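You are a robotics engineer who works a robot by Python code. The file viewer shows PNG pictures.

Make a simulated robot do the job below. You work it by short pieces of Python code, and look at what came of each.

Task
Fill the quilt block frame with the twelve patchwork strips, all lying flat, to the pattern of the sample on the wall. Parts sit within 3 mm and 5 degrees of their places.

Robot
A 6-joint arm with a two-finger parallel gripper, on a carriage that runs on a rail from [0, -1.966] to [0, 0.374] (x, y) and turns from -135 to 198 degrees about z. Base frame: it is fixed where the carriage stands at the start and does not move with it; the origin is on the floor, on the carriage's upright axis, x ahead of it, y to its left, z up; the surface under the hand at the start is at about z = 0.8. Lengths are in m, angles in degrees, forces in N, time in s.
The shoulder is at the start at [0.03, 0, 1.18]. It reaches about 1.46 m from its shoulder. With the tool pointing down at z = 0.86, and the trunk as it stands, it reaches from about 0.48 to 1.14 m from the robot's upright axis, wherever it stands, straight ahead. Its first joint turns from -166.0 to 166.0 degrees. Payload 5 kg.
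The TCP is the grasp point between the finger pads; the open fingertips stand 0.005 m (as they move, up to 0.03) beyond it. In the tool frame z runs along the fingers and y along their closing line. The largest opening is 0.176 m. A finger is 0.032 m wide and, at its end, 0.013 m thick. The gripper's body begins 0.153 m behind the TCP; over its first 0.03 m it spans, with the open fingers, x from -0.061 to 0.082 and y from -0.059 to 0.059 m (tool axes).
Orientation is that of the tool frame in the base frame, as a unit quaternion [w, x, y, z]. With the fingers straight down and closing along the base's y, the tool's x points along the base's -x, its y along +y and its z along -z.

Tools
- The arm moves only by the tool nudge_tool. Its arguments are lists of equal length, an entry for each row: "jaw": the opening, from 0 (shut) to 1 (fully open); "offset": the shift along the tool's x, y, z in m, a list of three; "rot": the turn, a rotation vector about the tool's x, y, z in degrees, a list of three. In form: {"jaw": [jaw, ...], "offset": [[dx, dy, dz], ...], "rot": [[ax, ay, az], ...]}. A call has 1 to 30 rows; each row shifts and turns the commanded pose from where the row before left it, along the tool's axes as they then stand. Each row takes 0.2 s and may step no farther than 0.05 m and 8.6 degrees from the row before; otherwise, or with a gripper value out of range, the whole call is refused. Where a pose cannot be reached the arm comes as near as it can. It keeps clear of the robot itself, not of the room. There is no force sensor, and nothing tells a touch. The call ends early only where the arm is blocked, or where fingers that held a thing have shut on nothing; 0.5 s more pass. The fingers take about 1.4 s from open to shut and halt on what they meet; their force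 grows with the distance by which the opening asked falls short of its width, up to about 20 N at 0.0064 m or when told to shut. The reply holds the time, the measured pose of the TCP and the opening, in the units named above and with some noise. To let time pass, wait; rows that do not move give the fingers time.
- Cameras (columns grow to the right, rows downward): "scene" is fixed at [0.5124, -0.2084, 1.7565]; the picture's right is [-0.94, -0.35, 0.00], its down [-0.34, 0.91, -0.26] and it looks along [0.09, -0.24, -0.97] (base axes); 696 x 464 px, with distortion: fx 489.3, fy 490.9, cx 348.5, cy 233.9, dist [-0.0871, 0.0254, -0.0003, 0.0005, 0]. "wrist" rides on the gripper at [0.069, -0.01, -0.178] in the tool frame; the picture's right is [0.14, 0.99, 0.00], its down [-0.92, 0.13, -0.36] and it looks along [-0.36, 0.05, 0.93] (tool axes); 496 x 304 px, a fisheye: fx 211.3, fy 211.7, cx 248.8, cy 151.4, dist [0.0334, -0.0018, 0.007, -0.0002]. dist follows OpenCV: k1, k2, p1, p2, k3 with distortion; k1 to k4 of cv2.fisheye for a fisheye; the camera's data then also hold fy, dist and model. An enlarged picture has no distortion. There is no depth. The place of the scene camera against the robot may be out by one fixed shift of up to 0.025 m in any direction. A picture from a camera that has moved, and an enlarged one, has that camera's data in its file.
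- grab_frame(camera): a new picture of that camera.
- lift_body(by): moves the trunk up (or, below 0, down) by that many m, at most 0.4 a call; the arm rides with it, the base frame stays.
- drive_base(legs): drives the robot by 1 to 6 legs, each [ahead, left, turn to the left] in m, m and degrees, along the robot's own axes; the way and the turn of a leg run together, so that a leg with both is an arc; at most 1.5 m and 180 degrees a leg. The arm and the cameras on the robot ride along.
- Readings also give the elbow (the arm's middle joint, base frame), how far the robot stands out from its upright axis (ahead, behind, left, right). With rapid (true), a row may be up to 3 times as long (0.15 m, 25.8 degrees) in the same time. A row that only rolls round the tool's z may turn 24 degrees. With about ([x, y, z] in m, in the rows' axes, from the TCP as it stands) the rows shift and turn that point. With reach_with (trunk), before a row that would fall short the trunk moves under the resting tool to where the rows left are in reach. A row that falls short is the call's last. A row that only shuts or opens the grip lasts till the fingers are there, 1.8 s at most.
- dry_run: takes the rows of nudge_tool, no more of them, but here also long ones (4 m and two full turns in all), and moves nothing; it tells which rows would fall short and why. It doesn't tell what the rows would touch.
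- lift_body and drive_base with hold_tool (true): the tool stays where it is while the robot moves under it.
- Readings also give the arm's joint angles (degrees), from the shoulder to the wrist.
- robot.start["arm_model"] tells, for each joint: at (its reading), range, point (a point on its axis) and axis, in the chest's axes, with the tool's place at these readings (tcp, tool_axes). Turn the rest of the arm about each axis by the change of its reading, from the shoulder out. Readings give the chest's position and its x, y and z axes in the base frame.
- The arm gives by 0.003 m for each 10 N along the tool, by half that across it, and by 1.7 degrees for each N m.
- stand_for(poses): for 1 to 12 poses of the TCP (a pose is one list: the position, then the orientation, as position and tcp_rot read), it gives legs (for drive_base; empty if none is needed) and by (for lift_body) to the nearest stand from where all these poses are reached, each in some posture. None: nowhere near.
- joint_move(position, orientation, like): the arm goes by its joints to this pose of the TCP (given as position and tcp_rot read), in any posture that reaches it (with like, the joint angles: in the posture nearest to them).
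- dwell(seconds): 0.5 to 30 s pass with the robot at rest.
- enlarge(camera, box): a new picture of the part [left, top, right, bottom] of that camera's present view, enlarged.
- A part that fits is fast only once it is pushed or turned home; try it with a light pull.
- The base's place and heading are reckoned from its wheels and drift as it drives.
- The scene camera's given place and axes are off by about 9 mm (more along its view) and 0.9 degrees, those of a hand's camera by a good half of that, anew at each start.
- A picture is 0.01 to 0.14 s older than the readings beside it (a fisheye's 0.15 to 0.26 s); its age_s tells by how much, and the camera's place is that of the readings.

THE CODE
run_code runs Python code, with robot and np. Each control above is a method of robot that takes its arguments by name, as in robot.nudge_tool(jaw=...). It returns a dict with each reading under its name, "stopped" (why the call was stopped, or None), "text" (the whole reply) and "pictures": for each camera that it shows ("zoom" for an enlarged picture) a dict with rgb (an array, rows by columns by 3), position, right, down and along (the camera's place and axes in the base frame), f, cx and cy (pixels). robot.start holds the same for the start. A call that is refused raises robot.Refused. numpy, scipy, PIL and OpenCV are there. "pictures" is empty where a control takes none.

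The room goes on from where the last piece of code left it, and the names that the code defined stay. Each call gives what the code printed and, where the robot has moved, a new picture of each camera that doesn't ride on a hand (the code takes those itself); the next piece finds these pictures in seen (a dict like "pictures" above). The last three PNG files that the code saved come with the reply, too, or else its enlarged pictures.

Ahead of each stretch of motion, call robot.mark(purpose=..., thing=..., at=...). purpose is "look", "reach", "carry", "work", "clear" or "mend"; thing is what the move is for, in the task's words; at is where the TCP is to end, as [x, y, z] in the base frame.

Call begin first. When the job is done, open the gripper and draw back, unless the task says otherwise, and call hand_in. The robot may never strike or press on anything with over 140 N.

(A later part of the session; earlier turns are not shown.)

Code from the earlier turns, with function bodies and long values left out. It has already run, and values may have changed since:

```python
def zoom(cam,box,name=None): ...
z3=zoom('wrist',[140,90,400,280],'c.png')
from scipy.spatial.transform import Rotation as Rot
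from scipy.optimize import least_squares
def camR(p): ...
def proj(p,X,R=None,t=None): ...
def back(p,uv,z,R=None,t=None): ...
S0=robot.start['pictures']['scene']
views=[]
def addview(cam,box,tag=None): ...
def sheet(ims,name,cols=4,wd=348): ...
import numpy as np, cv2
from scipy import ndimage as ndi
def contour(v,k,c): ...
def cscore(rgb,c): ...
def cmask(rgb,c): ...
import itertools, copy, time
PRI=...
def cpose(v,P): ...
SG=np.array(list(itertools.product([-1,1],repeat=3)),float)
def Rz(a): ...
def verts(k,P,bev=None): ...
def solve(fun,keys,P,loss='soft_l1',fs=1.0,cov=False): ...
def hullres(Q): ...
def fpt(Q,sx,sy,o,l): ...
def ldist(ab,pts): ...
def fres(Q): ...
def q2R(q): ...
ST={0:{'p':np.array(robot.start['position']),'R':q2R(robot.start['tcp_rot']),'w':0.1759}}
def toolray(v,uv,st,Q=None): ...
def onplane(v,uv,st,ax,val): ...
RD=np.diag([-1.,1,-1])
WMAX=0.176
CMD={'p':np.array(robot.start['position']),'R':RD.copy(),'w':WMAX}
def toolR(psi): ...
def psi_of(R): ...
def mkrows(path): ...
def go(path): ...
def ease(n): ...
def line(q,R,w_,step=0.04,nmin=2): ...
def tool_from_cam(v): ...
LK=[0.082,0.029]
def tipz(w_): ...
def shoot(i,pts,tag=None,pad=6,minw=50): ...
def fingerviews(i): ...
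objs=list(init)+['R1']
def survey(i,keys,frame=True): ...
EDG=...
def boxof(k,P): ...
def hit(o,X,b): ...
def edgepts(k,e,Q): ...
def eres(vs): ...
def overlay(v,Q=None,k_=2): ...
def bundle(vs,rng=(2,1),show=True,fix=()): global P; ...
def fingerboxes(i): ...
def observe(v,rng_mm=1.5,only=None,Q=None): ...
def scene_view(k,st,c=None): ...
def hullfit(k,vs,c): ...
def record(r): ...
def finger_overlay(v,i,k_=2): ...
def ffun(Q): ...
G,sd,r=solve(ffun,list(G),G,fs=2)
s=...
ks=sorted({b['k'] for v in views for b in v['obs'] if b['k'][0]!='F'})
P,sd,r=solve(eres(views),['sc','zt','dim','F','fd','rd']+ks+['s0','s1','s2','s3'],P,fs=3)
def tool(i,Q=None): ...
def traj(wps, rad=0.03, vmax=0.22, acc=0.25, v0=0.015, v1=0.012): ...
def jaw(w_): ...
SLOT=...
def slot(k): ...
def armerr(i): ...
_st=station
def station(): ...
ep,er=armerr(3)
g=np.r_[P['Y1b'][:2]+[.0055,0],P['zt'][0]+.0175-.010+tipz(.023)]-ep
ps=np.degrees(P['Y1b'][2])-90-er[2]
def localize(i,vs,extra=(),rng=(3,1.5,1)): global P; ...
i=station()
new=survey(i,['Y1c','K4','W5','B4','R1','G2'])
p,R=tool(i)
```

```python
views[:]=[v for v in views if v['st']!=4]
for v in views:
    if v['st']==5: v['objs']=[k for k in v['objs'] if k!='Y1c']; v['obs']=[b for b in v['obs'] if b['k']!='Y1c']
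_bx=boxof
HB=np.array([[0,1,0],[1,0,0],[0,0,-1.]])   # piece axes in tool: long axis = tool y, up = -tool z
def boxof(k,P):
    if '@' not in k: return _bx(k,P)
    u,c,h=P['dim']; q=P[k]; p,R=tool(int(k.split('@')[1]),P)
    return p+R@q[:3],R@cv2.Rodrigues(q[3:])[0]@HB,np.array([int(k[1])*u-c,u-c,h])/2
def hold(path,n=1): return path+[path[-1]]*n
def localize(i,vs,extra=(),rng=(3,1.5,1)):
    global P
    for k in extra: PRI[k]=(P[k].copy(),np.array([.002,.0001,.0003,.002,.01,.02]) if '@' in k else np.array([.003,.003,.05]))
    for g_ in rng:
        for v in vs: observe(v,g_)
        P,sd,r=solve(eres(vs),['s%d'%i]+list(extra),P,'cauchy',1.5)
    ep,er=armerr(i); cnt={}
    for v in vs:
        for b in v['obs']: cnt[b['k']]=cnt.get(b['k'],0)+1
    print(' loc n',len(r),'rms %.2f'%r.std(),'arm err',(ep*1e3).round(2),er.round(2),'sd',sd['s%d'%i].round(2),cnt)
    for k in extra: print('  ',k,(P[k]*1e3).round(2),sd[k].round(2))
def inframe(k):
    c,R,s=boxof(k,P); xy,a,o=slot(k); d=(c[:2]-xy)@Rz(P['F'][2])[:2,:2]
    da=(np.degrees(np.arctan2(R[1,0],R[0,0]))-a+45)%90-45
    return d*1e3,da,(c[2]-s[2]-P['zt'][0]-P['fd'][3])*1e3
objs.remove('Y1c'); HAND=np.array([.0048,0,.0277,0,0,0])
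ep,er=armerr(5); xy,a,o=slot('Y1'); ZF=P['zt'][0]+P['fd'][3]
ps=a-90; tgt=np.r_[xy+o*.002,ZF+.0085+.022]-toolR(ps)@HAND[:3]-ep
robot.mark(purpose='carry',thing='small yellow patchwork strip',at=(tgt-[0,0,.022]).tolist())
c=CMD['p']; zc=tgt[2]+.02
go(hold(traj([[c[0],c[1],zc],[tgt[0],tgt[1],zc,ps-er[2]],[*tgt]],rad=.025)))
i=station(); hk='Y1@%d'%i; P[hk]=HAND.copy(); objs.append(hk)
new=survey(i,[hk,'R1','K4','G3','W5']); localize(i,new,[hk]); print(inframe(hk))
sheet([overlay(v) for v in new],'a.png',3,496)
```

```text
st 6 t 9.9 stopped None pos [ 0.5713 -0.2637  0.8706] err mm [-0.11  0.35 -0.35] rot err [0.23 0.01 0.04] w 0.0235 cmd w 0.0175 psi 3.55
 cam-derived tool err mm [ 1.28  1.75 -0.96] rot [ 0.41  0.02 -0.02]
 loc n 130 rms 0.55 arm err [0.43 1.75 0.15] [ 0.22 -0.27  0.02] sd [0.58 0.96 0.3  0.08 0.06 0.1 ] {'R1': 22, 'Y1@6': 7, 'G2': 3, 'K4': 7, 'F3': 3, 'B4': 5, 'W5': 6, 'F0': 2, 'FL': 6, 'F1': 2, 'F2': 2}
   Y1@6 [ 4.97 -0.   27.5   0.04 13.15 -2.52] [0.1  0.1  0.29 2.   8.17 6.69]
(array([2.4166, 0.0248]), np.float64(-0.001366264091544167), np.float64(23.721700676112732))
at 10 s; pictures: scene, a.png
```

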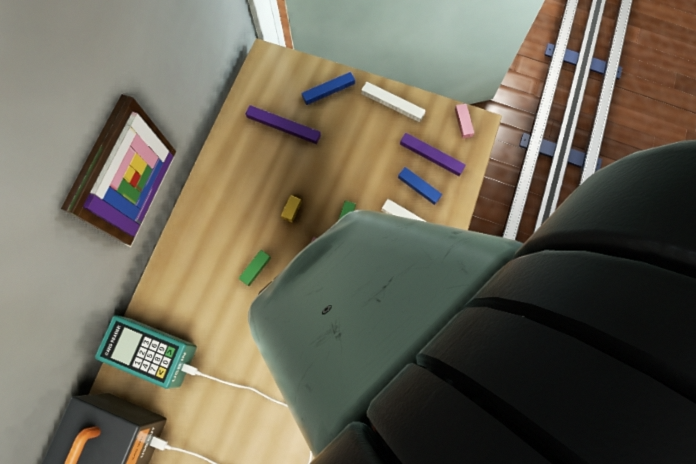

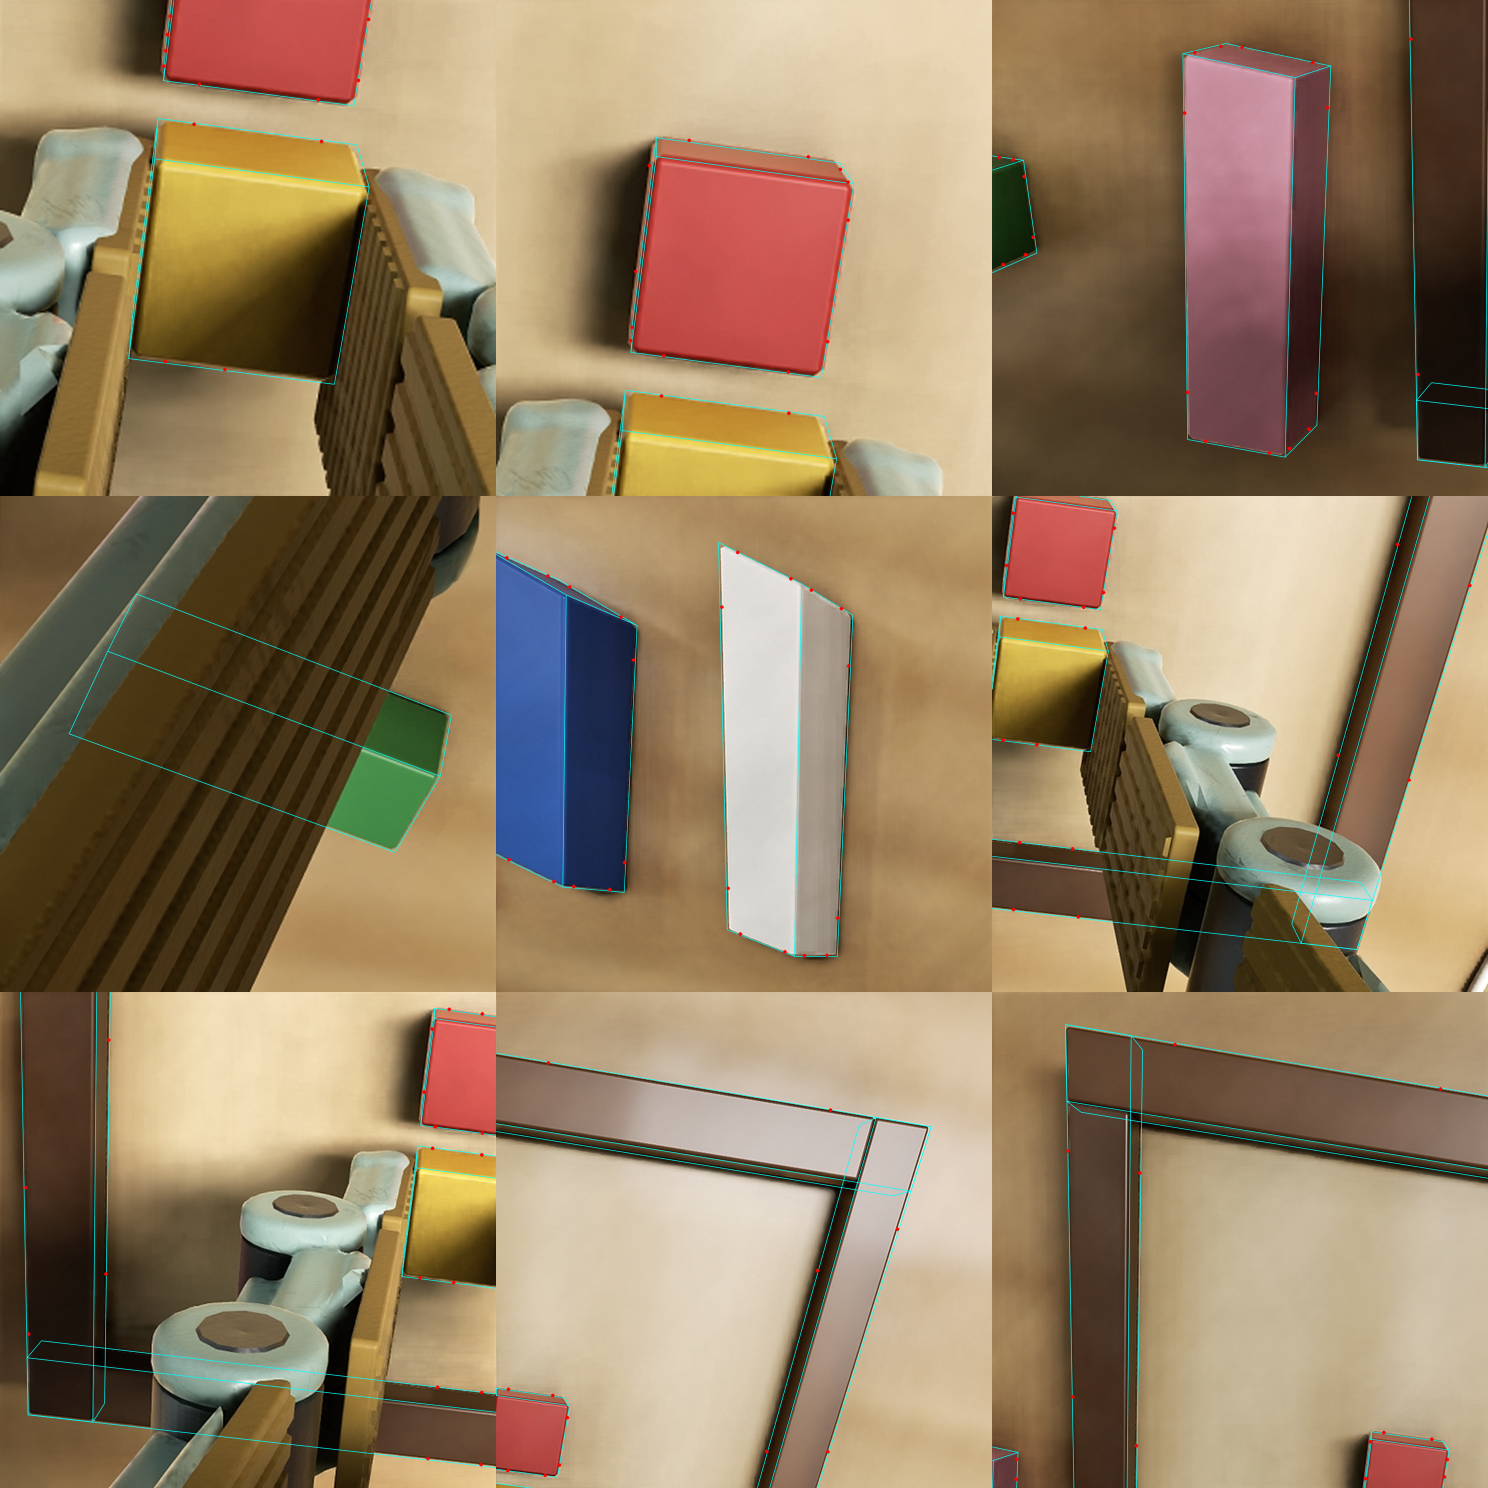

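```python
cs=[]
for sx,sy in((-1,-1),(-1,1),(1,-1)):
    v=shoot(6,[fpt(P,sx,sy,0,'t')],'F',minw=45); v['objs']=list(objs); cs.append(v)
def ortho(v,c,half,z,ppm=20,Q=None):
    Q=P if Q is None else Q
    n=int(2*half*1e3*ppm); a=(np.arange(n)-(n-1)/2)/ppm/1e3; U,V=np.meshgrid(a,a)
    X=np.c_[(c[0]-V).ravel(),(c[1]-U).ravel(),np.zeros(n*n)]@Rz(Q['F'][2]).T+[Q['F'][0],Q['F'][1],z]
    uv=proj(v,X,*cpose(v,Q)).astype(np.float32); return cv2.remap(v['rgb'],uv[:,0].reshape(n,n),uv[:,1].reshape(n,n),cv2.INTER_CUBIC)
ims=[]
for v,(sx,sy) in zip(cs,((-1,-1),(-1,1),(1,-1))):
    im=ortho(v,[sx*.092,sy*.092],.012,P['zt'][0]+P['fd'][2]); im=(255*(im/255)**.6).astype(np.uint8)
    for m in range(80,105):
        u=int(240-sy*(m-92)*20); w_=int(240-sx*(m-92)*20); L=30 if m%5==0 else 12
        cv2.line(im,(u,0),(u,L),(0,255,255)); cv2.line(im,(u,240-L//2),(u,240+L//2),(0,255,255)); cv2.line(im,(240-L//2,w_),(240+L//2,w_),(0,255,255))
    ims.append(im)
im=ortho(new[1],[0,0],.015,ZF+P['rd'][1],16)
for m in (-12,-11.5,-11,11,11.5,12): 
    u=int(240+m*16); cv2.line(im,(u,220),(u,260),(0,255,255)); cv2.line(im,(220,u),(260,u),(0,255,255))
sheet(ims+[im],'a.png',2,720)
R,t=cpose(S0,P); el=np.array(ST[6]['r']['elbow']); print('cam',t,'elbow',el,np.linalg.norm(el-t), ST[5]['r']['elbow'])
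for s_,uvs in ((6,([690,142],[600,178],[520,240],[400,385],[315,455])),(5,([478,110],[490,190],[560,290],[550,20]))):
  el=np.array(ST[s_]['r']['elbow'])
  for uv in uvs:
    d=back(S0,[uv],1.0,R,t)[0]-t; d/=np.linalg.norm(d); print(s_,uv,np.linalg.norm(np.cross(el-t,d)).round(3),((el-t)@d).round(3))
```

```text
cam [ 0.5015 -0.2112  1.7494] elbow [ 0.4337 -0.2012  1.6483] 0.12215570467192742 [0.3992, -0.3244, 1.6072]
6 [690, 142] 0.074 0.097
6 [600, 178] 0.069 0.101
6 [520, 240] 0.063 0.105
6 [400, 385] 0.058 0.108
6 [315, 455] 0.069 0.101
5 [478, 110] 0.092 0.187
5 [490, 190] 0.089 0.189
5 [560, 290] 0.081 0.192
5 [550, 20] 0.079 0.193
at 10 s; pictures: a.png
```

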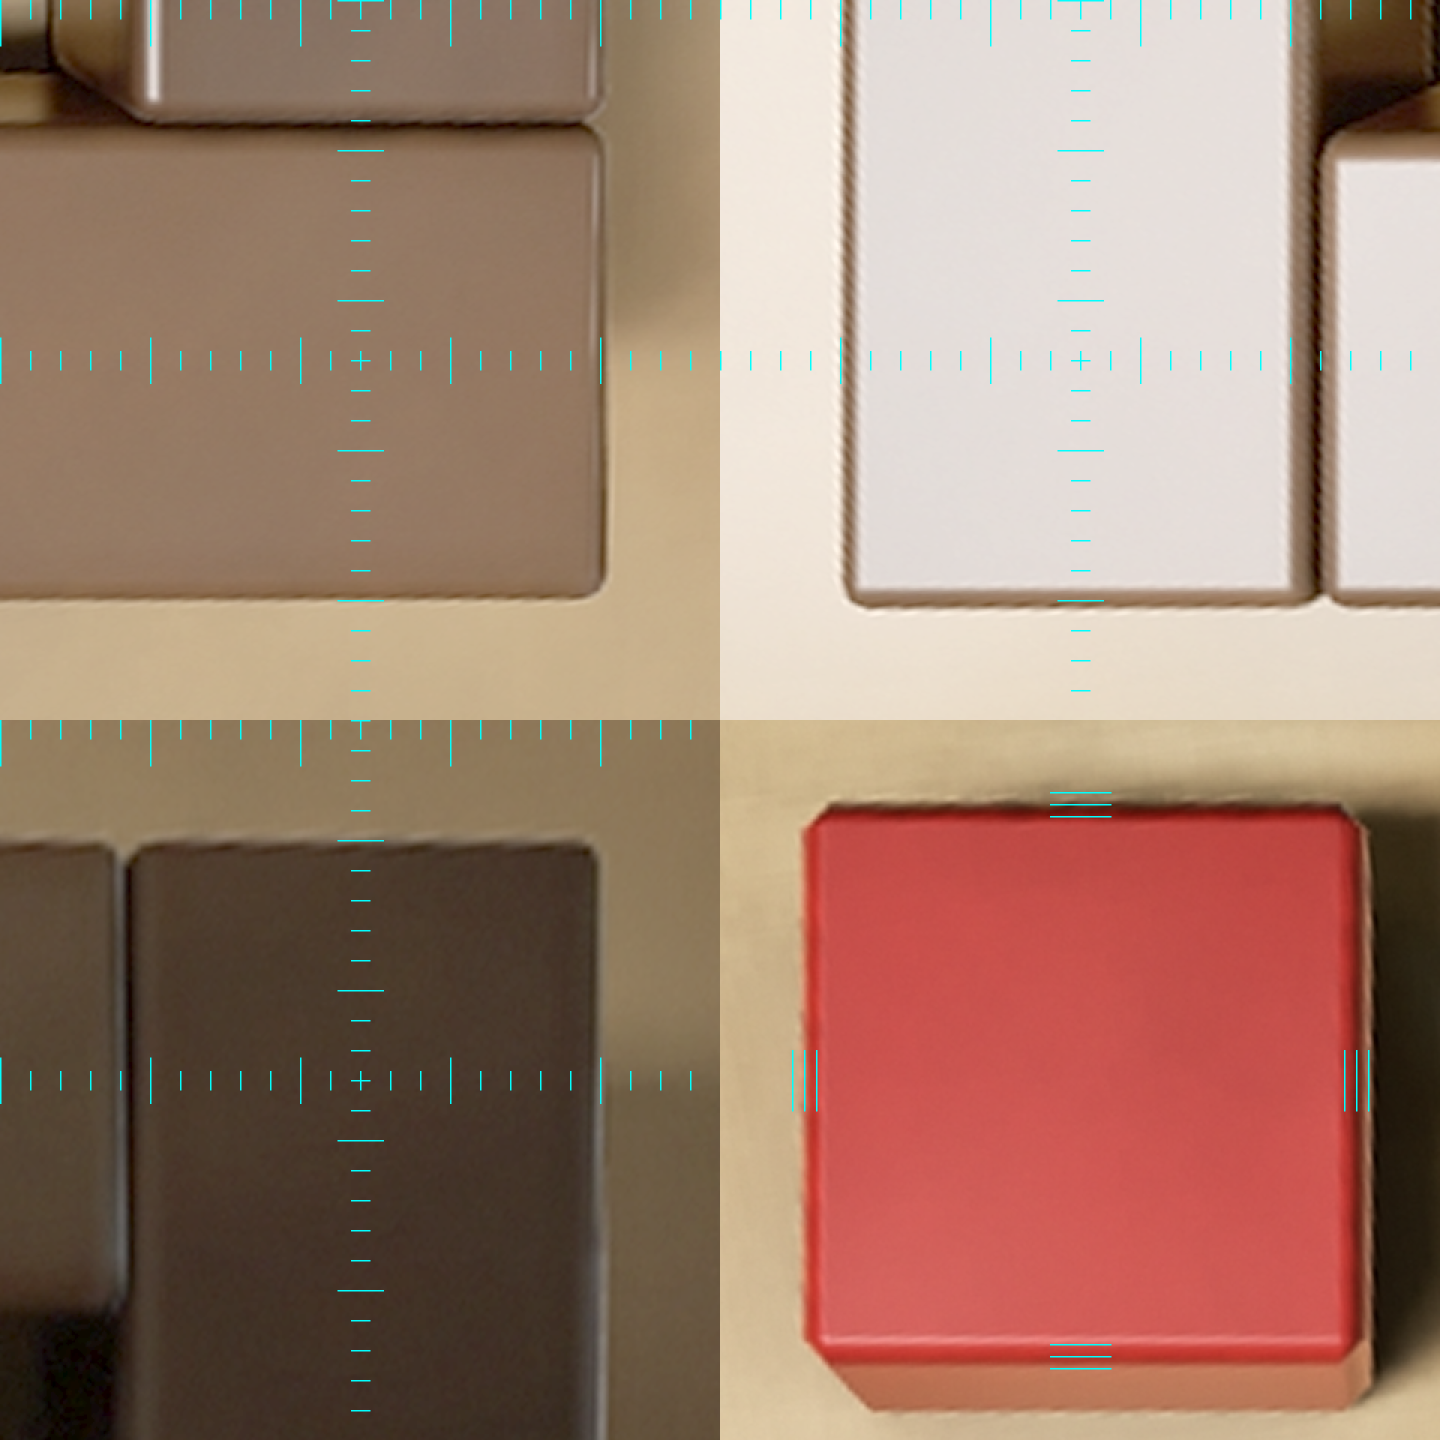

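```python
BEV=0.001
def _obs(v,rng_mm=1.5,only=None,Q=None):
    Q=P if Q is None else Q
    R,t=cpose(v,Q); H,Wd=v['rgb'].shape[:2]
    if 'lab' not in v: v['lab']=cv2.cvtColor(cv2.GaussianBlur(v['rgb'].astype(np.float32)/255,(0,0),0.7),cv2.COLOR_RGB2LAB)
    ks=v['objs']+['F0','F1','F2','F3']; B={k:boxof(k,Q) for k in ks}
    occ=fingerboxes(v['st']) if v['cam']=='wrist' else v.get('occ',[])
    cand=[]
    for k in ks:
        if only and k not in only: continue
        c,Rb,s=B[k]; o=(t-c)@Rb; V=verts(k,Q)
        if ((V-t)@R[:,2]).min()<.03: continue
        uv=proj(v,V,R,t)
        if (uv.max(0)<0).any() or (uv.min(0)>[Wd,H]).any(): continue
        for i,j,ax in EDG:
            vis=[o[a]*SG[i,a]>s[a] for a in range(3) if a!=ax]
            if vis[0]==vis[1]: continue
            if k[0]=='F' and not(ax==1 and SG[i,2]>0): continue
            nn=np.cross(V[i]-t,V[j]-t); nn/=np.linalg.norm(nn)
            cand.append((k,(i,j),c,1.0 if (SG[i,2]>0 or '@' in k) else 0.5,V[[i,j]],BEV*abs(nn@Rb).max()))
        if k[0]=='F' and (-o[0]-s[0])/o[2]>0.3: cand.append(('FL',(int(k[1]),),c,0.4,*edgepts('FL',(int(k[1]),),Q)))
    obs=[]
    for k,e,c,wt,AB,bev in cand:
        ab=proj(v,AB,R,t); Lp=np.linalg.norm(ab[1]-ab[0]); L=np.linalg.norm(AB[1]-AB[0])
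        if Lp<22: continue
        ed=(ab[1]-ab[0])/Lp; n=np.array([ed[1],-ed[0]])
        if (proj(v,c,R,t)[0]-ab[0])@n>0: n=-n
        m=max(0.0012/L,4/Lp); a=np.linspace(m,1-m,int(min(max(Lp/3,6),500))); X=AB[0]+a[:,None]*(AB[1]-AB[0])
        sc=v['f']/((X-t)@R[:,2]); uv=proj(v,X,R,t); sc=sc*np.sqrt(1+(((uv-[v['cx'],v['cy']])@n)/v['f'])**2)
        uv=uv+n*(bev*sc)[:,None]; rp=max(rng_mm*1e-3*np.median(sc),3)
        ok=(uv>rp+2).all(1)&(uv<[Wd-rp-3,H-rp-3]).all(1)
        if ok.sum()<6: continue
        for b in occ: ok&=~hit(t,X,b)
        for k2,b in B.items():
            if k2==k or (k=='FL' and k2=='F%d'%e[0]): continue
            ok&=~hit(t,X,(b[0],b[1],b[2]+(0.002 if ('@' in k2 or (k[0]=='F' and k2[0]!='F')) else 0.0002)))
        if ok.sum()<6: continue
        uv=uv[ok]; sc=sc[ok]; ss=np.arange(-rp-1,rp+1.01,.25); G_=uv[:,None]+ss[None,:,None]*n
        pr=sum(cv2.remap(v['lab'],(G_[...,0]+d*ed[0]).astype(np.float32),(G_[...,1]+d*ed[1]).astype(np.float32),cv2.INTER_CUBIC) for d in(-1.2,0,1.2))/3
        g=ndi.gaussian_filter1d(pr,2,axis=1,order=1,mode='nearest')*4
        dv={'Y':[.15,-.1,1],'G':[0,-1,0],'K':[.1,.7,-.7],'B':[0,0,-1],'P':[0,.7,-.7],'W':[.6,0,-.8],'R':[0,1,0],'F':[-1,0,-.5]}[k[0]]
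        own=-(g@np.array(dv)); mag=np.sqrt(np.maximum(own,0)*np.linalg.norm(g*[.7,1,1],axis=2))
        ii=(mag*np.exp(-.5*(ss/(1.5*rp))**2)).argmax(1); pk=mag[np.arange(len(ii)),ii]; off=ss[ii]; good=(pk>1.3)&(abs(off)<rp)
        if good.sum()<6: continue
        x=(uv-ab[0])@ed; xg,og=x[good],off[good]
        I=np.random.RandomState(0).randint(0,len(xg),(60,2)); I=I[abs(xg[I[:,0]]-xg[I[:,1]])>5]
        if not len(I): continue
        sl=(og[I[:,0]]-og[I[:,1]])/(xg[I[:,0]]-xg[I[:,1]]); D=abs(og[None]-og[I[:,0]][:,None]-sl[:,None]*(xg[None]-xg[I[:,0]][:,None])); inl=D[np.minimum(D,.8).sum(1).argmin()]<.8
        if inl.sum()<max(6,.45*len(x)): continue
        cf=np.polyfit(xg[inl],og[inl],1); idx=np.where(good)[0][inl]; sel=idx[[int(len(idx)*.12),int(np.ceil(len(idx)*.88))-1]]
        pts=uv[sel]+n*(np.polyval(cf,x[sel]))[:,None]
        obs.append({'k':k,'e':e,'raw':pts,'pts':pts-n*(bev*sc[sel])[:,None],'n':n,'w':wt*min(1,np.sqrt(inl.sum()/25))/np.hypot(.5,.00012*np.median(sc)),'sc':np.median(sc)})
    v['obs']=obs; return obs
PRI['dim']=(np.array([.024,.0006,.018]),np.array([.00002,.001,.002]))
views.extend(cs)
t0=time.time(); bundle(views,(1,),fix=('wc',)); print(time.time()-t0,inframe(hk), 'top above red top',(boxof(hk,P)[0][2]+P['dim'][2]/2-P['zt'][0]-P['fd'][3]-P['rd'][1])*1e3)
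```

```text
n 1398 rms 0.40418752739821945 med 0.15235210488749396
sc [-1.95 -4.74  6.6  10.72  2.23  6.36] [1.12 1.04 1.37 1.07 1.15 0.84]
zt [797.03] [0.51]
dim [24.01  0.48 17.78] [0.02 0.05 0.08]
F [ 540.99 -264.19   64.29] [0.5  0.47 1.46]
fd [ 84.33 100.4   23.99  13.71] [0.1  0.13 0.17 0.15]
rd [23.25 18.14] [0.07 0.13]
B4 [ 491.71 -592.4  2811.7 ] [0.47 0.43 1.77]
B5 [  748.24  -740.89 -2336.01] [0.68 0.64 2.31]
G2 [ 611.49 -484.93 1622.72] [0.46 0.46 3.26]
G3 [ 744.11 -318.78 1293.64] [0.56 0.58 3.08]
K3 [ 446.7  -766.66 2090.77] [0.62 0.53 2.3 ]
K4 [  609.21  -403.41 -3160.97] [0.46 0.46 1.73]
P6 [ 488.19 -668.26 2953.7 ] [0.53 0.47 1.66]
P7 [ 809.01 -625.73 3091.21] [0.65 0.65 2.08]
R1 [ 540.87 -264.24   65.19] [0.5  0.46 3.56]
W5 [ 488.28 -516.9  2927.16] [0.43 0.42 1.62]
W6 [ 604.8  -757.26 2985.44] [0.64 0.55 1.78]
Y1 [ 455.33 -451.78 3130.04] [0.42 0.42 6.51]
Y1@6 [ 4.95 -0.   27.58  0.03  9.17 -1.75] [0.1  0.1  0.29 2.   8.22 6.73]
Y1b [ 521.96 -436.36 1584.36] [0.43 0.42 7.56]
Y2 [ 721.41 -456.54 1528.98] [0.52 0.54 3.71]
s0 [-2.28 -5.58  0.48  0.02  0.8   0.48] [0.68 0.73 1.41 0.47 0.49 0.49]
s1 [-4.93  0.77 -0.28 -0.58 -0.83 -0.98] [0.56 0.61 1.41 0.42 0.42 0.42]
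s2 [-3.78 -2.49 -0.15  0.57 -0.32 -0.34] [0.41 0.56 1.41 0.41 0.42 0.42]
s3 [-3.4  -3.15 -0.28  0.37 -0.26 -0.22] [0.38 0.5  1.41 0.41 0.41 0.42]
s5 [-4.7  -4.05 -0.13  0.21  0.56  0.36] [0.54 0.94 1.43 0.42 0.42 0.43]
s6 [-4.28 -5.   -0.27 -0.55  0.08  0.76] [0.69 0.93 1.43 0.49 0.47 0.44]
5.941755771636963 (array([2.4021, 0.0434]), np.float64(-0.10684171119999064), np.float64(23.5230548889182)) top above red top 23.165009417143388
at 10 s; pictures: none, as the robot has not moved
```

```python
P['dim']=np.array([.024,.0006,.018]); P['fd']=np.array([.0843,.1003,.024,.014]); P['rd']=np.array([.0234,.018])
FIX=('wc','dim','fd','rd')
bundle(views,(1,),False,FIX); ZF=P['zt'][0]+.014; print(P['zt'],P['F'],P['R1'],inframe(hk))
def look_held(k,refs,frame=True):
    global hk,HAND
    old=[o for o in objs if '@' in o]
    for o in old: objs.remove(o)
    i=station(); hk='%s@%d'%(k,i); P[hk]=HAND.copy(); objs.append(hk); P['s%d'%i]=P['s%d'%max(j for j in ST if j<i and 's%d'%j in P)].copy()
    n=int(k[1]); new=[]
    if n>=3:
        c,R,s=boxof(hk,P)
        for g in (-1,1):
            v=shoot(i,[c+R@[g*(s[0]+a),b,0] for a in(.012,-.05) for b in(-.028,.028)],hk,pad=2); v['objs']=list(objs); new.append(v); views.append(v)
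    new+=survey(i,[hk]+refs,frame); localize(i,new,[hk]); HAND=P[hk].copy(); print(' in frame',inframe(hk)); return new
def setdown(k,inw=0.0003,along=0.,dz=0.0002,keep=0.0013):
    c,R,s=boxof(hk,P); xy,a,o=slot(k); d,da,h=inframe(hk); ps=psi_of(CMD['R'])
    ax=np.array([np.cos(np.radians(a)),np.sin(np.radians(a))])
    e=CMD['p']+np.r_[xy-o*inw+ax*along-c[:2],-h*1e-3+dz]; o3=np.r_[o,0]
    wp=[[*(e+o3*keep+[0,0,.018]),ps-da],[*(e+o3*keep+[0,0,.002])],[*e]]
    go(hold(traj(wp,rad=.004,vmax=.035,v1=.005)))
setdown('Y1')
new=look_held('Y1',['R1','K4','W5'])
sheet([overlay(v) for v in new[:2]],'a.png',2,600)
```

```text
n 1414 rms 0.4781749897115835 med 0.1714575266845132
[0.7972] [ 0.5409 -0.2643  0.0642] [ 0.5407 -0.2645  0.0651] (array([2.4344, 0.0502]), np.float64(-0.09855821637884787), np.float64(22.998846877961736))
st 7 t 11.2 stopped None pos [ 0.5692 -0.2655  0.8492] err mm [ 0.52 -1.22  1.04] rot err [-0.22 -0.35 -0.05] w 0.0235 cmd w 0.0175 psi 3.55
 cam-derived tool err mm [ 0.4  -0.01 -0.93] rot [ 0.04 -0.43 -0.13]
 loc n 130 rms 0.42 arm err [ 1.24  0.69 -0.14] [-0.22 -0.32 -0.1 ] sd [0.46 0.89 0.41 0.06 0.04 0.09] {'R1': 22, 'Y1@7': 3, 'G2': 2, 'K4': 7, 'F3': 4, 'B4': 6, 'W5': 6, 'P6': 2, 'FL': 7, 'F0': 2, 'F1': 2, 'F2': 2}
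   Y1@7 [ 4.77 -0.   27.7  -0.01  0.    2.34] [ 0.14  0.1   0.3   2.   10.    9.01]
 in frame (array([ 0.3788, -1.243 ]), np.float64(-0.3087920229301062), np.float64(0.12983016925284357))
at 11 s; pictures: scene, a.png
```

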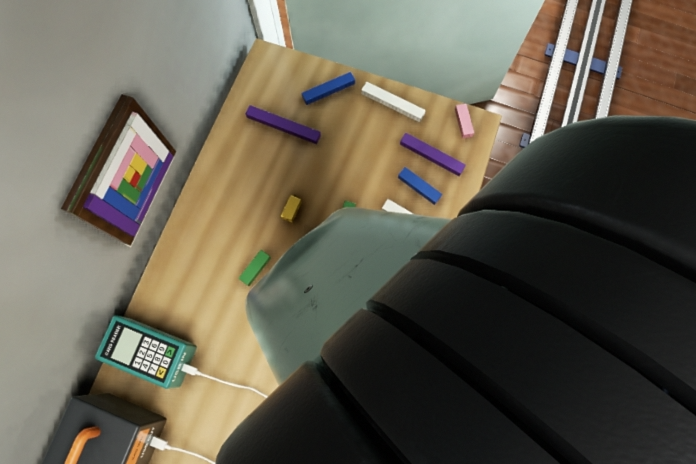

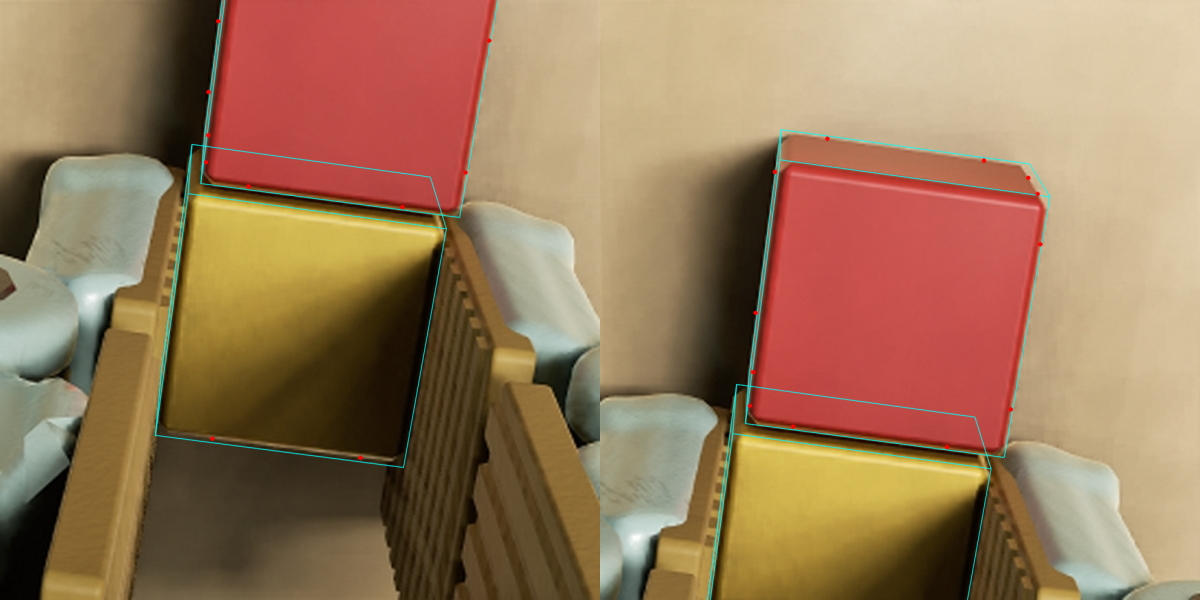

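```python
def trim(k,inw=0.0003,along=0.,dz=None,gain=1.,yaw=True):
    c,R,s=boxof(hk,P); xy,a,o=slot(k); d,da,h=inframe(hk)
    ax=np.array([np.cos(np.radians(a)),np.sin(np.radians(a))])
    e=CMD['p']+np.r_[(xy-o*inw+ax*along-c[:2])*gain,0 if dz is None else dz-h*1e-3]
    go(hold(line(e,Rz(-np.radians(da*yaw))@CMD['R'],CMD['w'])))
trim('Y1')
new=look_held('Y1',['R1','K4','W5'])
sheet([overlay(v) for v in new[:2]],'a.png',2,600)
for i in (5,6,7,8): print(ST[i]['r']['joint angles'],ST[i]['r']['chest position'])
```

```text
st 8 t 12.0 stopped None pos [ 0.5695 -0.2638  0.8482] err mm [ 1.57 -0.72  0.04] rot err [-0.23 -0.12 -0.02] w 0.0235 cmd w 0.0175 psi 3.9
 cam-derived tool err mm [ 2.4   0.74 -0.12] rot [-0.06 -0.3   0.1 ]
 loc n 124 rms 0.82 arm err [ 1.26 -0.05 -0.22] [-0.3  -0.51  0.09] sd [0.47 1.07 0.42 0.09 0.05 0.08] {'R1': 16, 'Y1@8': 6, 'G2': 2, 'K4': 8, 'F3': 4, 'B4': 6, 'W5': 6, 'P6': 2, 'F0': 2, 'FL': 6, 'F1': 2, 'F2': 2}
   Y1@8 [ 4.65 -0.22 27.95 -0.64 -0.55 -2.3 ] [0.14 0.09 0.3  2.   9.99 9.33]
 in frame (array([-0.1218, -1.0528]), np.float64(0.45927250033389555), np.float64(-0.21128486426401533))
[41.5, 44.9, 0.0, 119.3, 0.3, 15.7, -42.5] [-0.0005, 0.0003, 1.1787]
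[26.1, 39.7, 0.0, 126.7, 1.0, 13.7, -30.4] [-0.0004, 0.0003, 1.1787]
[26.2, 41.7, 0.0, 127.4, 0.1, 10.5, -29.8] [-0.0006, 0.0004, 1.1788]
[26.0, 41.7, 0.0, 127.5, -0.3, 10.5, -29.7] [-0.0006, 0.0003, 1.1787]
at 12 s; pictures: scene, a.png
```

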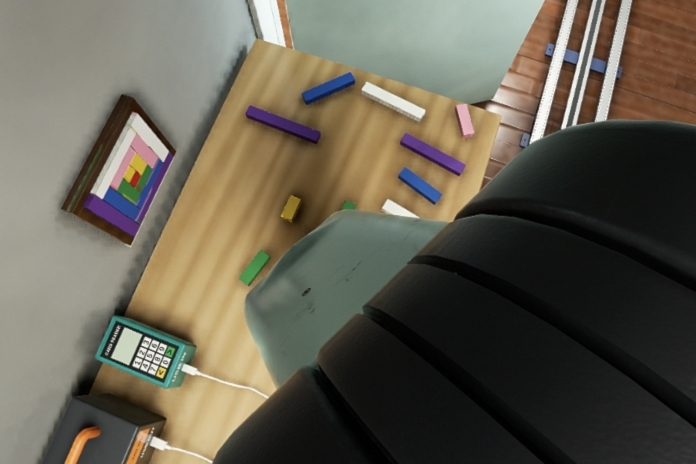

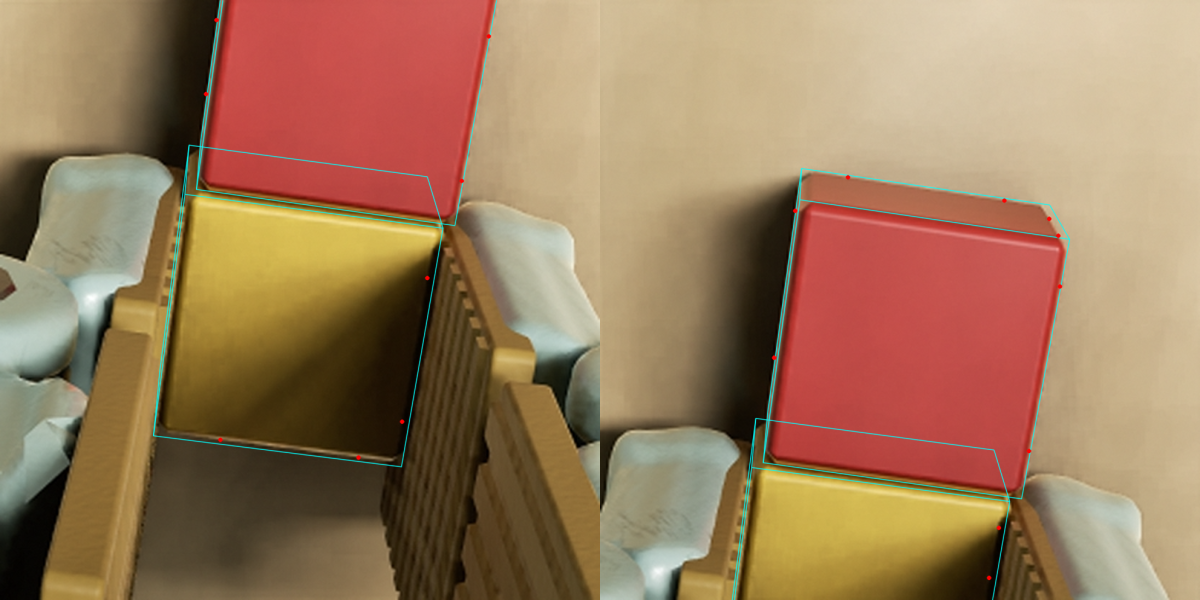

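```python
NAME={'Y1':'small yellow','Y2':'long yellow','G2':'short green','G3':'long green','K3':'short pink','K4':'long pink','B4':'short blue','B5':'long blue','W5':'short white','W6':'long white','P6':'short purple','P7':'long purple'}
th=lambda k:NAME[k]+' patchwork strip'
LEN=lambda k:int(k[1])*.024-.0006
near=lambda a,b:a+180*round((b-a)/180)
EP=np.array([.0004,.0012,-.0005]); JOB={}
def release(k,gap=.009):
    c,R,s=boxof(hk,P); objs.remove(hk); objs.append(k+'p'); P[k+'p']=np.array([c[0],c[1],np.arctan2(R[1,0],R[0,0])])
    robot.mark(purpose='clear',thing=th(k),at=CMD['p'].tolist()); jaw(min(LEN(k)+gap,WMAX))
def grasp_pose():
    k=JOB['k']; ps=near(np.degrees(P[k][2])-90,JOB['pp'])
    return np.r_[P[k][:2]-toolR(ps)[:2,0]*JOB['hx'],P['zt'][0]+.018-JOB['depth']+tipz(LEN(k))],ps
def nearby(p,n=4,ex=()):
    return sorted([o for o in objs if '@' not in o and o not in ex and not o.endswith('p')],key=lambda o:np.linalg.norm(P[o][:2]-p[:2]))[:n]
def newstation():
    i=station(); P['s%d'%i]=np.r_[-.004,-.003,0,0,0,0]; return i
def approach(k,pp,pl,depth=.010,hx=.006,margin=.018):
    xy,a,o=slot(k); pl=near(a-90,pl); JOB.clear(); JOB.update(k=k,pp=pp,pl=pl,depth=depth,hx=-np.sign(o@toolR(pl)[:2,0])*hx)
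    g,ps=grasp_pose(); w_=min(LEN(k)+margin,WMAX); c=CMD['p']
    robot.mark(purpose='reach',thing=th(k),at=g.tolist())
    h=g-EP+[0,0,depth+.012]; zc=ZF+.018+.03+.03
    path=hold(traj([[c[0],c[1],zc],[h[0],h[1],zc-.005,ps,w_],[*h]],rad=.025,v1=.02))
    print(len(path),'rows'); r=go(path); assert not r['stopped']
    i=newstation(); new=survey(i,[k]+nearby(CMD['p'],5,(k,)),False); old=P[k].copy(); localize(i,new,[k],rng=(4,2,1))
    print(' moved',(P[k]-old)*1e3); JOB['i']=i; JOB['n']=sum(b['k']==k for b in new[0]['obs']); return new
def grasp(sq=.0058):
    global HAND
    k=JOB['k']; assert JOB['n']>=2; ep,er=armerr(JOB['i']); g,ps=grasp_pose(); g=g-ep+[0,0,.0005]
    r=go(traj([[g[0],g[1],g[2]+.012,ps-er[2]],[*g]],rad=.005,vmax=.06)); assert not r['stopped']
    r=jaw(LEN(k)-sq); assert abs(r['grip_width']-LEN(k))<.003
    i=newstation(); objs.remove(k); kk=k+'g'; P[kk]=P[k].copy(); objs.append(kk)
    new=survey(i,[kk]+nearby(CMD['p'],5,(kk,)),False); localize(i,new,[kk]); p,R=tool(i); c,Rb,s=boxof(kk,P); objs.remove(kk)
    ax=R.T@Rb[:,0]; ax*=np.sign(ax[1]); up=R.T@Rb[:,2]
    HAND=np.r_[(c-p)@R,up[1],-up[0],-ax[0]]; print(' HAND',HAND*1e3); HAND[1]=0; return new
def carry(out=.002,along=0.,hh=.023,refs=None):
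    k=JOB['k']; xy,a,o=slot(k); ps=JOB['pl']+np.degrees(HAND[5]); ax=np.array([np.cos(np.radians(a)),np.sin(np.radians(a))])
    t=np.r_[xy+o*out+ax*along,ZF+.009+hh]-toolR(ps)@HAND[:3]-EP; c=CMD['p']; zc=t[2]-hh+.043
    robot.mark(purpose='carry',thing=th(k),at=(np.r_[xy,ZF+.009]-toolR(ps)@HAND[:3]).tolist())
    path=hold(traj([[c[0],c[1],zc],[t[0],t[1],zc,ps],[*t]],rad=.03,v1=.015)); print(len(path),'rows'); r=go(path); assert not r['stopped']
    return look_held(k,['R1']+nearby(CMD['p'],2,('R1',)))
release('Y1')
n1=approach('Y2',0,-86)
sheet([overlay(v) for v in n1[:3]],'a.png',3,496)
```

```text
st 9 t 12.7 stopped None pos [ 0.5687 -0.2639  0.8469] err mm [ 0.77 -0.82 -1.26] rot err [-0.23 -0.12 -0.02] w 0.0327 cmd w 0.0324 psi 3.9
13 rows
st 10 t 15.6 stopped None pos [ 0.728  -0.4572  0.8573] err mm [ 1.27  0.77 -0.48] rot err [-0.11  0.   -0.02] w 0.0637 cmd w 0.0654 psi -2.41
 cam-derived tool err mm [ 0.02  0.5  -1.82] rot [ 0.23 -0.03  0.01]
 loc n 52 rms 0.60 arm err [ 0.67  0.47 -2.04] [ 0.06 -0.1   0.01] sd [0.75 1.7  0.42 0.13 0.09 0.1 ] {'Y2': 6, 'G2': 5, 'K4': 3, 'G3': 5, 'B5': 3, 'P7': 4}
   Y2 [ 721.13 -456.72 1519.71] [0.13 0.11 5.17]
 moved [-0.0019 -0.2018 -9.3819]
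at 16 s; pictures: scene, a.png
```

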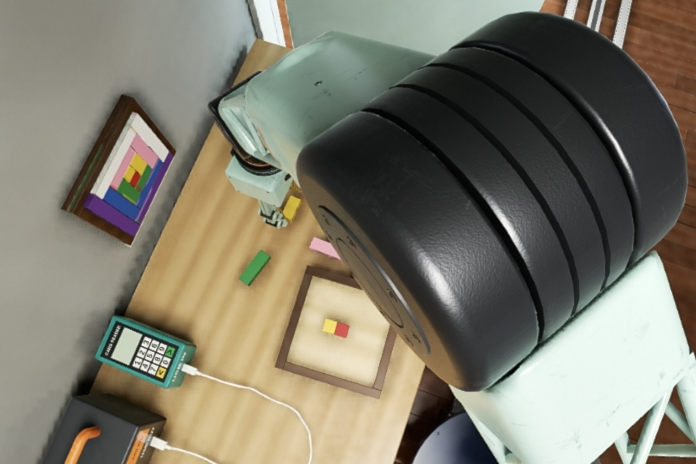

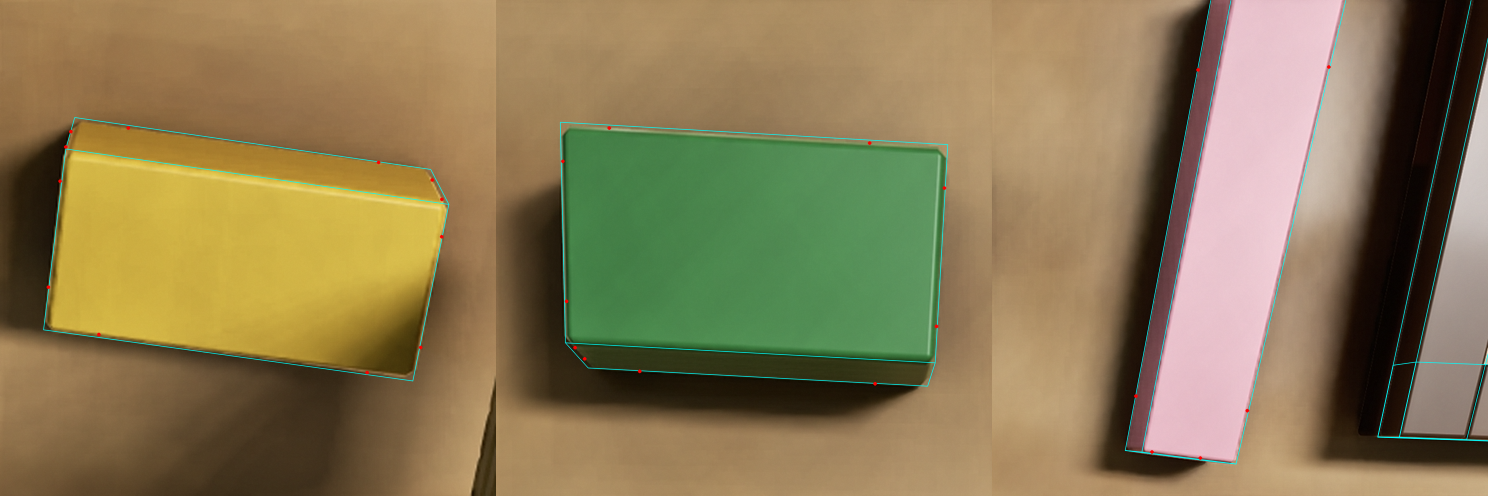

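```python
n2=grasp(); n3=carry(out=.003)
sheet([overlay(v) for v in n2[:1]+n3[:2]+n3[-3:]],'a.png',3,496)
```

```text
st 11 t 16.9 stopped None pos [ 0.7255 -0.4579  0.8366] err mm [-0.95 -0.4  -1.23] rot err [ 0.    0.11 -0.04] w 0.0637 cmd w 0.0654 psi -2.98
st 12 t 18.0 stopped None pos [ 0.7255 -0.4579  0.8365] err mm [-0.95 -0.4  -1.33] rot err [ 0.    0.11 -0.04] w 0.0475 cmd w 0.0416 psi -2.98
 cam-derived tool err mm [-0.45  1.05 -1.75] rot [ 0.1  -0.06  0.09]
 loc n 50 rms 0.54 arm err [ 0.31  1.37 -1.22] [-0.11 -0.16  0.03] sd [0.71 1.6  0.42 0.1  0.08 0.1 ] {'Y2g': 4, 'G2': 6, 'K4': 3, 'G3': 5, 'B5': 3, 'P7': 4}
   Y2g [ 721.48 -456.52 1514.73] [0.13 0.12 6.84]
 HAND [ 5.3415 -0.5946 30.4368 -1.7067  2.797   5.2734]
17 rows
st 13 t 21.9 stopped None pos [ 0.5546 -0.2983  0.8733] err mm [ 0.01 -1.29 -0.79] rot err [ 0.16  0.01 -0.01] w 0.0475 cmd w 0.0416 psi -86.03
 cam-derived tool err mm [ 1.18  0.25 -1.29] rot [ 0.21 -0.2   0.05]
 loc n 152 rms 1.40 arm err [ 0.54  0.93 -0.29] [0.09 0.19 0.08] sd [0.98 0.78 0.35 0.06 0.07 0.11] {'R1': 19, 'Y1p': 15, 'Y2@13': 11, 'G2': 4, 'K4': 6, 'F3': 3, 'FL': 7, 'G3': 5, 'F0': 2, 'F1': 2, 'F2': 2}
   Y2@13 [ 5.43 -0.18 30.69 -1.84  7.19 -3.21] [0.09 0.08 0.27 1.99 7.33 2.95]
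 in frame (array([-0.165 , -3.1355]), np.float64(0.5695675157777202), np.float64(22.9669544272897))
at 22 s; pictures: scene, a.png
```

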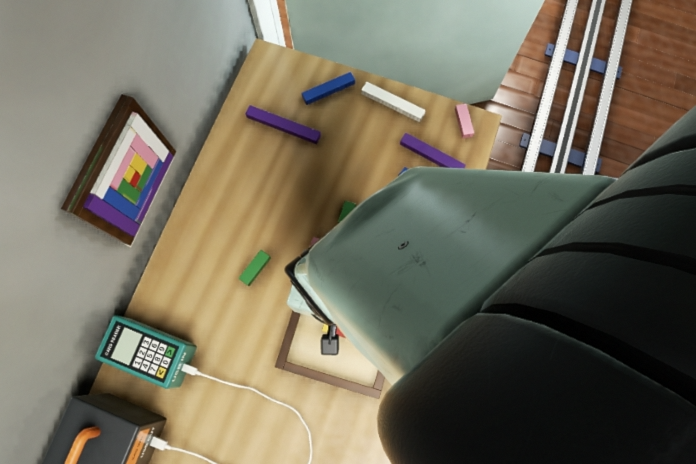

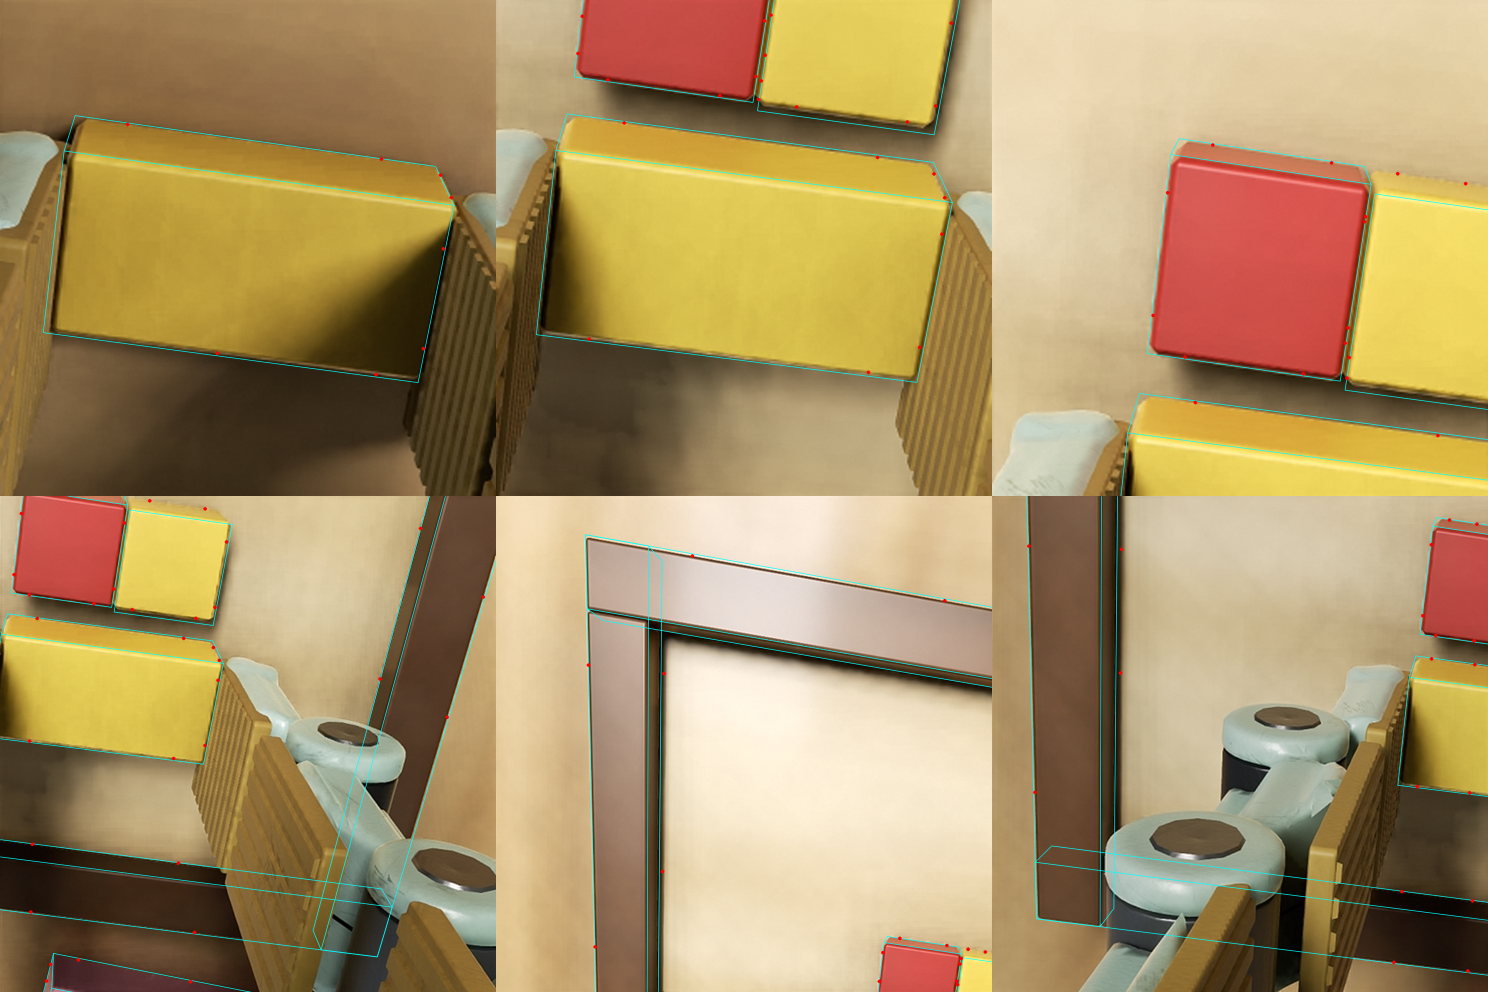

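```python
def localize(i,vs,extra=(),rng=(3,1.5,1),psd=.0004):
    global P
    pl=[k for k in vs[0]['objs'] if k.endswith('p')]
    for k in extra: PRI[k]=(P[k]*[1,0,1,1,1,1],np.array([.002,.00015,.0003,.002,.01,.02])) if '@' in k else (P[k].copy(),np.array([.003,.003,.05]))
    for k in pl: PRI[k]=(P[k].copy(),np.array([psd,psd,psd*20]))
    for g_ in rng:
        for v in vs:
            a=list(observe(v,g_,only=[k for k in v['objs']+['F0','F1','F2','F3'] if k not in pl and (k!='R1' or len(pl)<3 or g_<=1.5)]))
            v['obs']=a+(observe(v,min(g_,.9),only=pl) if pl and g_<=1.5 else [])
        seenk={b['k'] for v in vs for b in v['obs']}
        P,sd,r=solve(eres(vs),['s%d'%i]+list(extra)+[k for k in pl if k in seenk],P,'cauchy',1.5)
    ep,er=armerr(i); cnt={}
    for v in vs:
        for b in v['obs']: cnt[b['k']]=cnt.get(b['k'],0)+1
    print(' loc n',len(r),'rms %.2f'%r.std(),'arm err',(ep*1e3).round(2),er.round(2),'sd',sd['s%d'%i].round(2),cnt)
    for k in extra: print('  ',k,(P[k]*1e3).round(2),sd[k].round(2))
    print('   '+'; '.join('%s %.2f %.2f %.2f°'%(k,*inframe(k)[0],inframe(k)[1]) for k in pl if k in seenk))
setdown('Y2',inw=.0008,keep=.0028,dz=.0005)
new=look_held('Y2',['R1','K4'])
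sheet([overlay(v) for v in new[:2]],'a.png',2,600)
```

```text
st 14 t 23.3 stopped None pos [ 0.5544 -0.295   0.8517] err mm [-0.1  -1.93  0.07] rot err [0.   0.   0.32] w 0.0475 cmd w 0.0416 psi -86.27
 cam-derived tool err mm [ 0.73 -0.15 -0.45] rot [-0.04 -0.15  0.21]
 loc n 98 rms 0.72 arm err [ 0.75  0.62 -0.38] [-0.12  0.05  0.2 ] sd [1.25 1.23 0.53 0.06 0.11 0.09] {'R1': 15, 'Y2@14': 3, 'Y1p': 7, 'G2': 4, 'K4': 6, 'F3': 3, 'FL': 5, 'F0': 2, 'F1': 2, 'F2': 2}
   Y2@14 [ 5.44 -0.   30.69 -1.82  7.18 -8.79] [ 0.14  0.15  0.3   2.   10.    4.35]
   Y1p -0.44 -1.06 0.66°
 in frame (array([0.4809, 0.3722]), np.float64(0.4316387924003564), np.float64(0.39249618255100643))
at 23 s; pictures: scene, a.png
```

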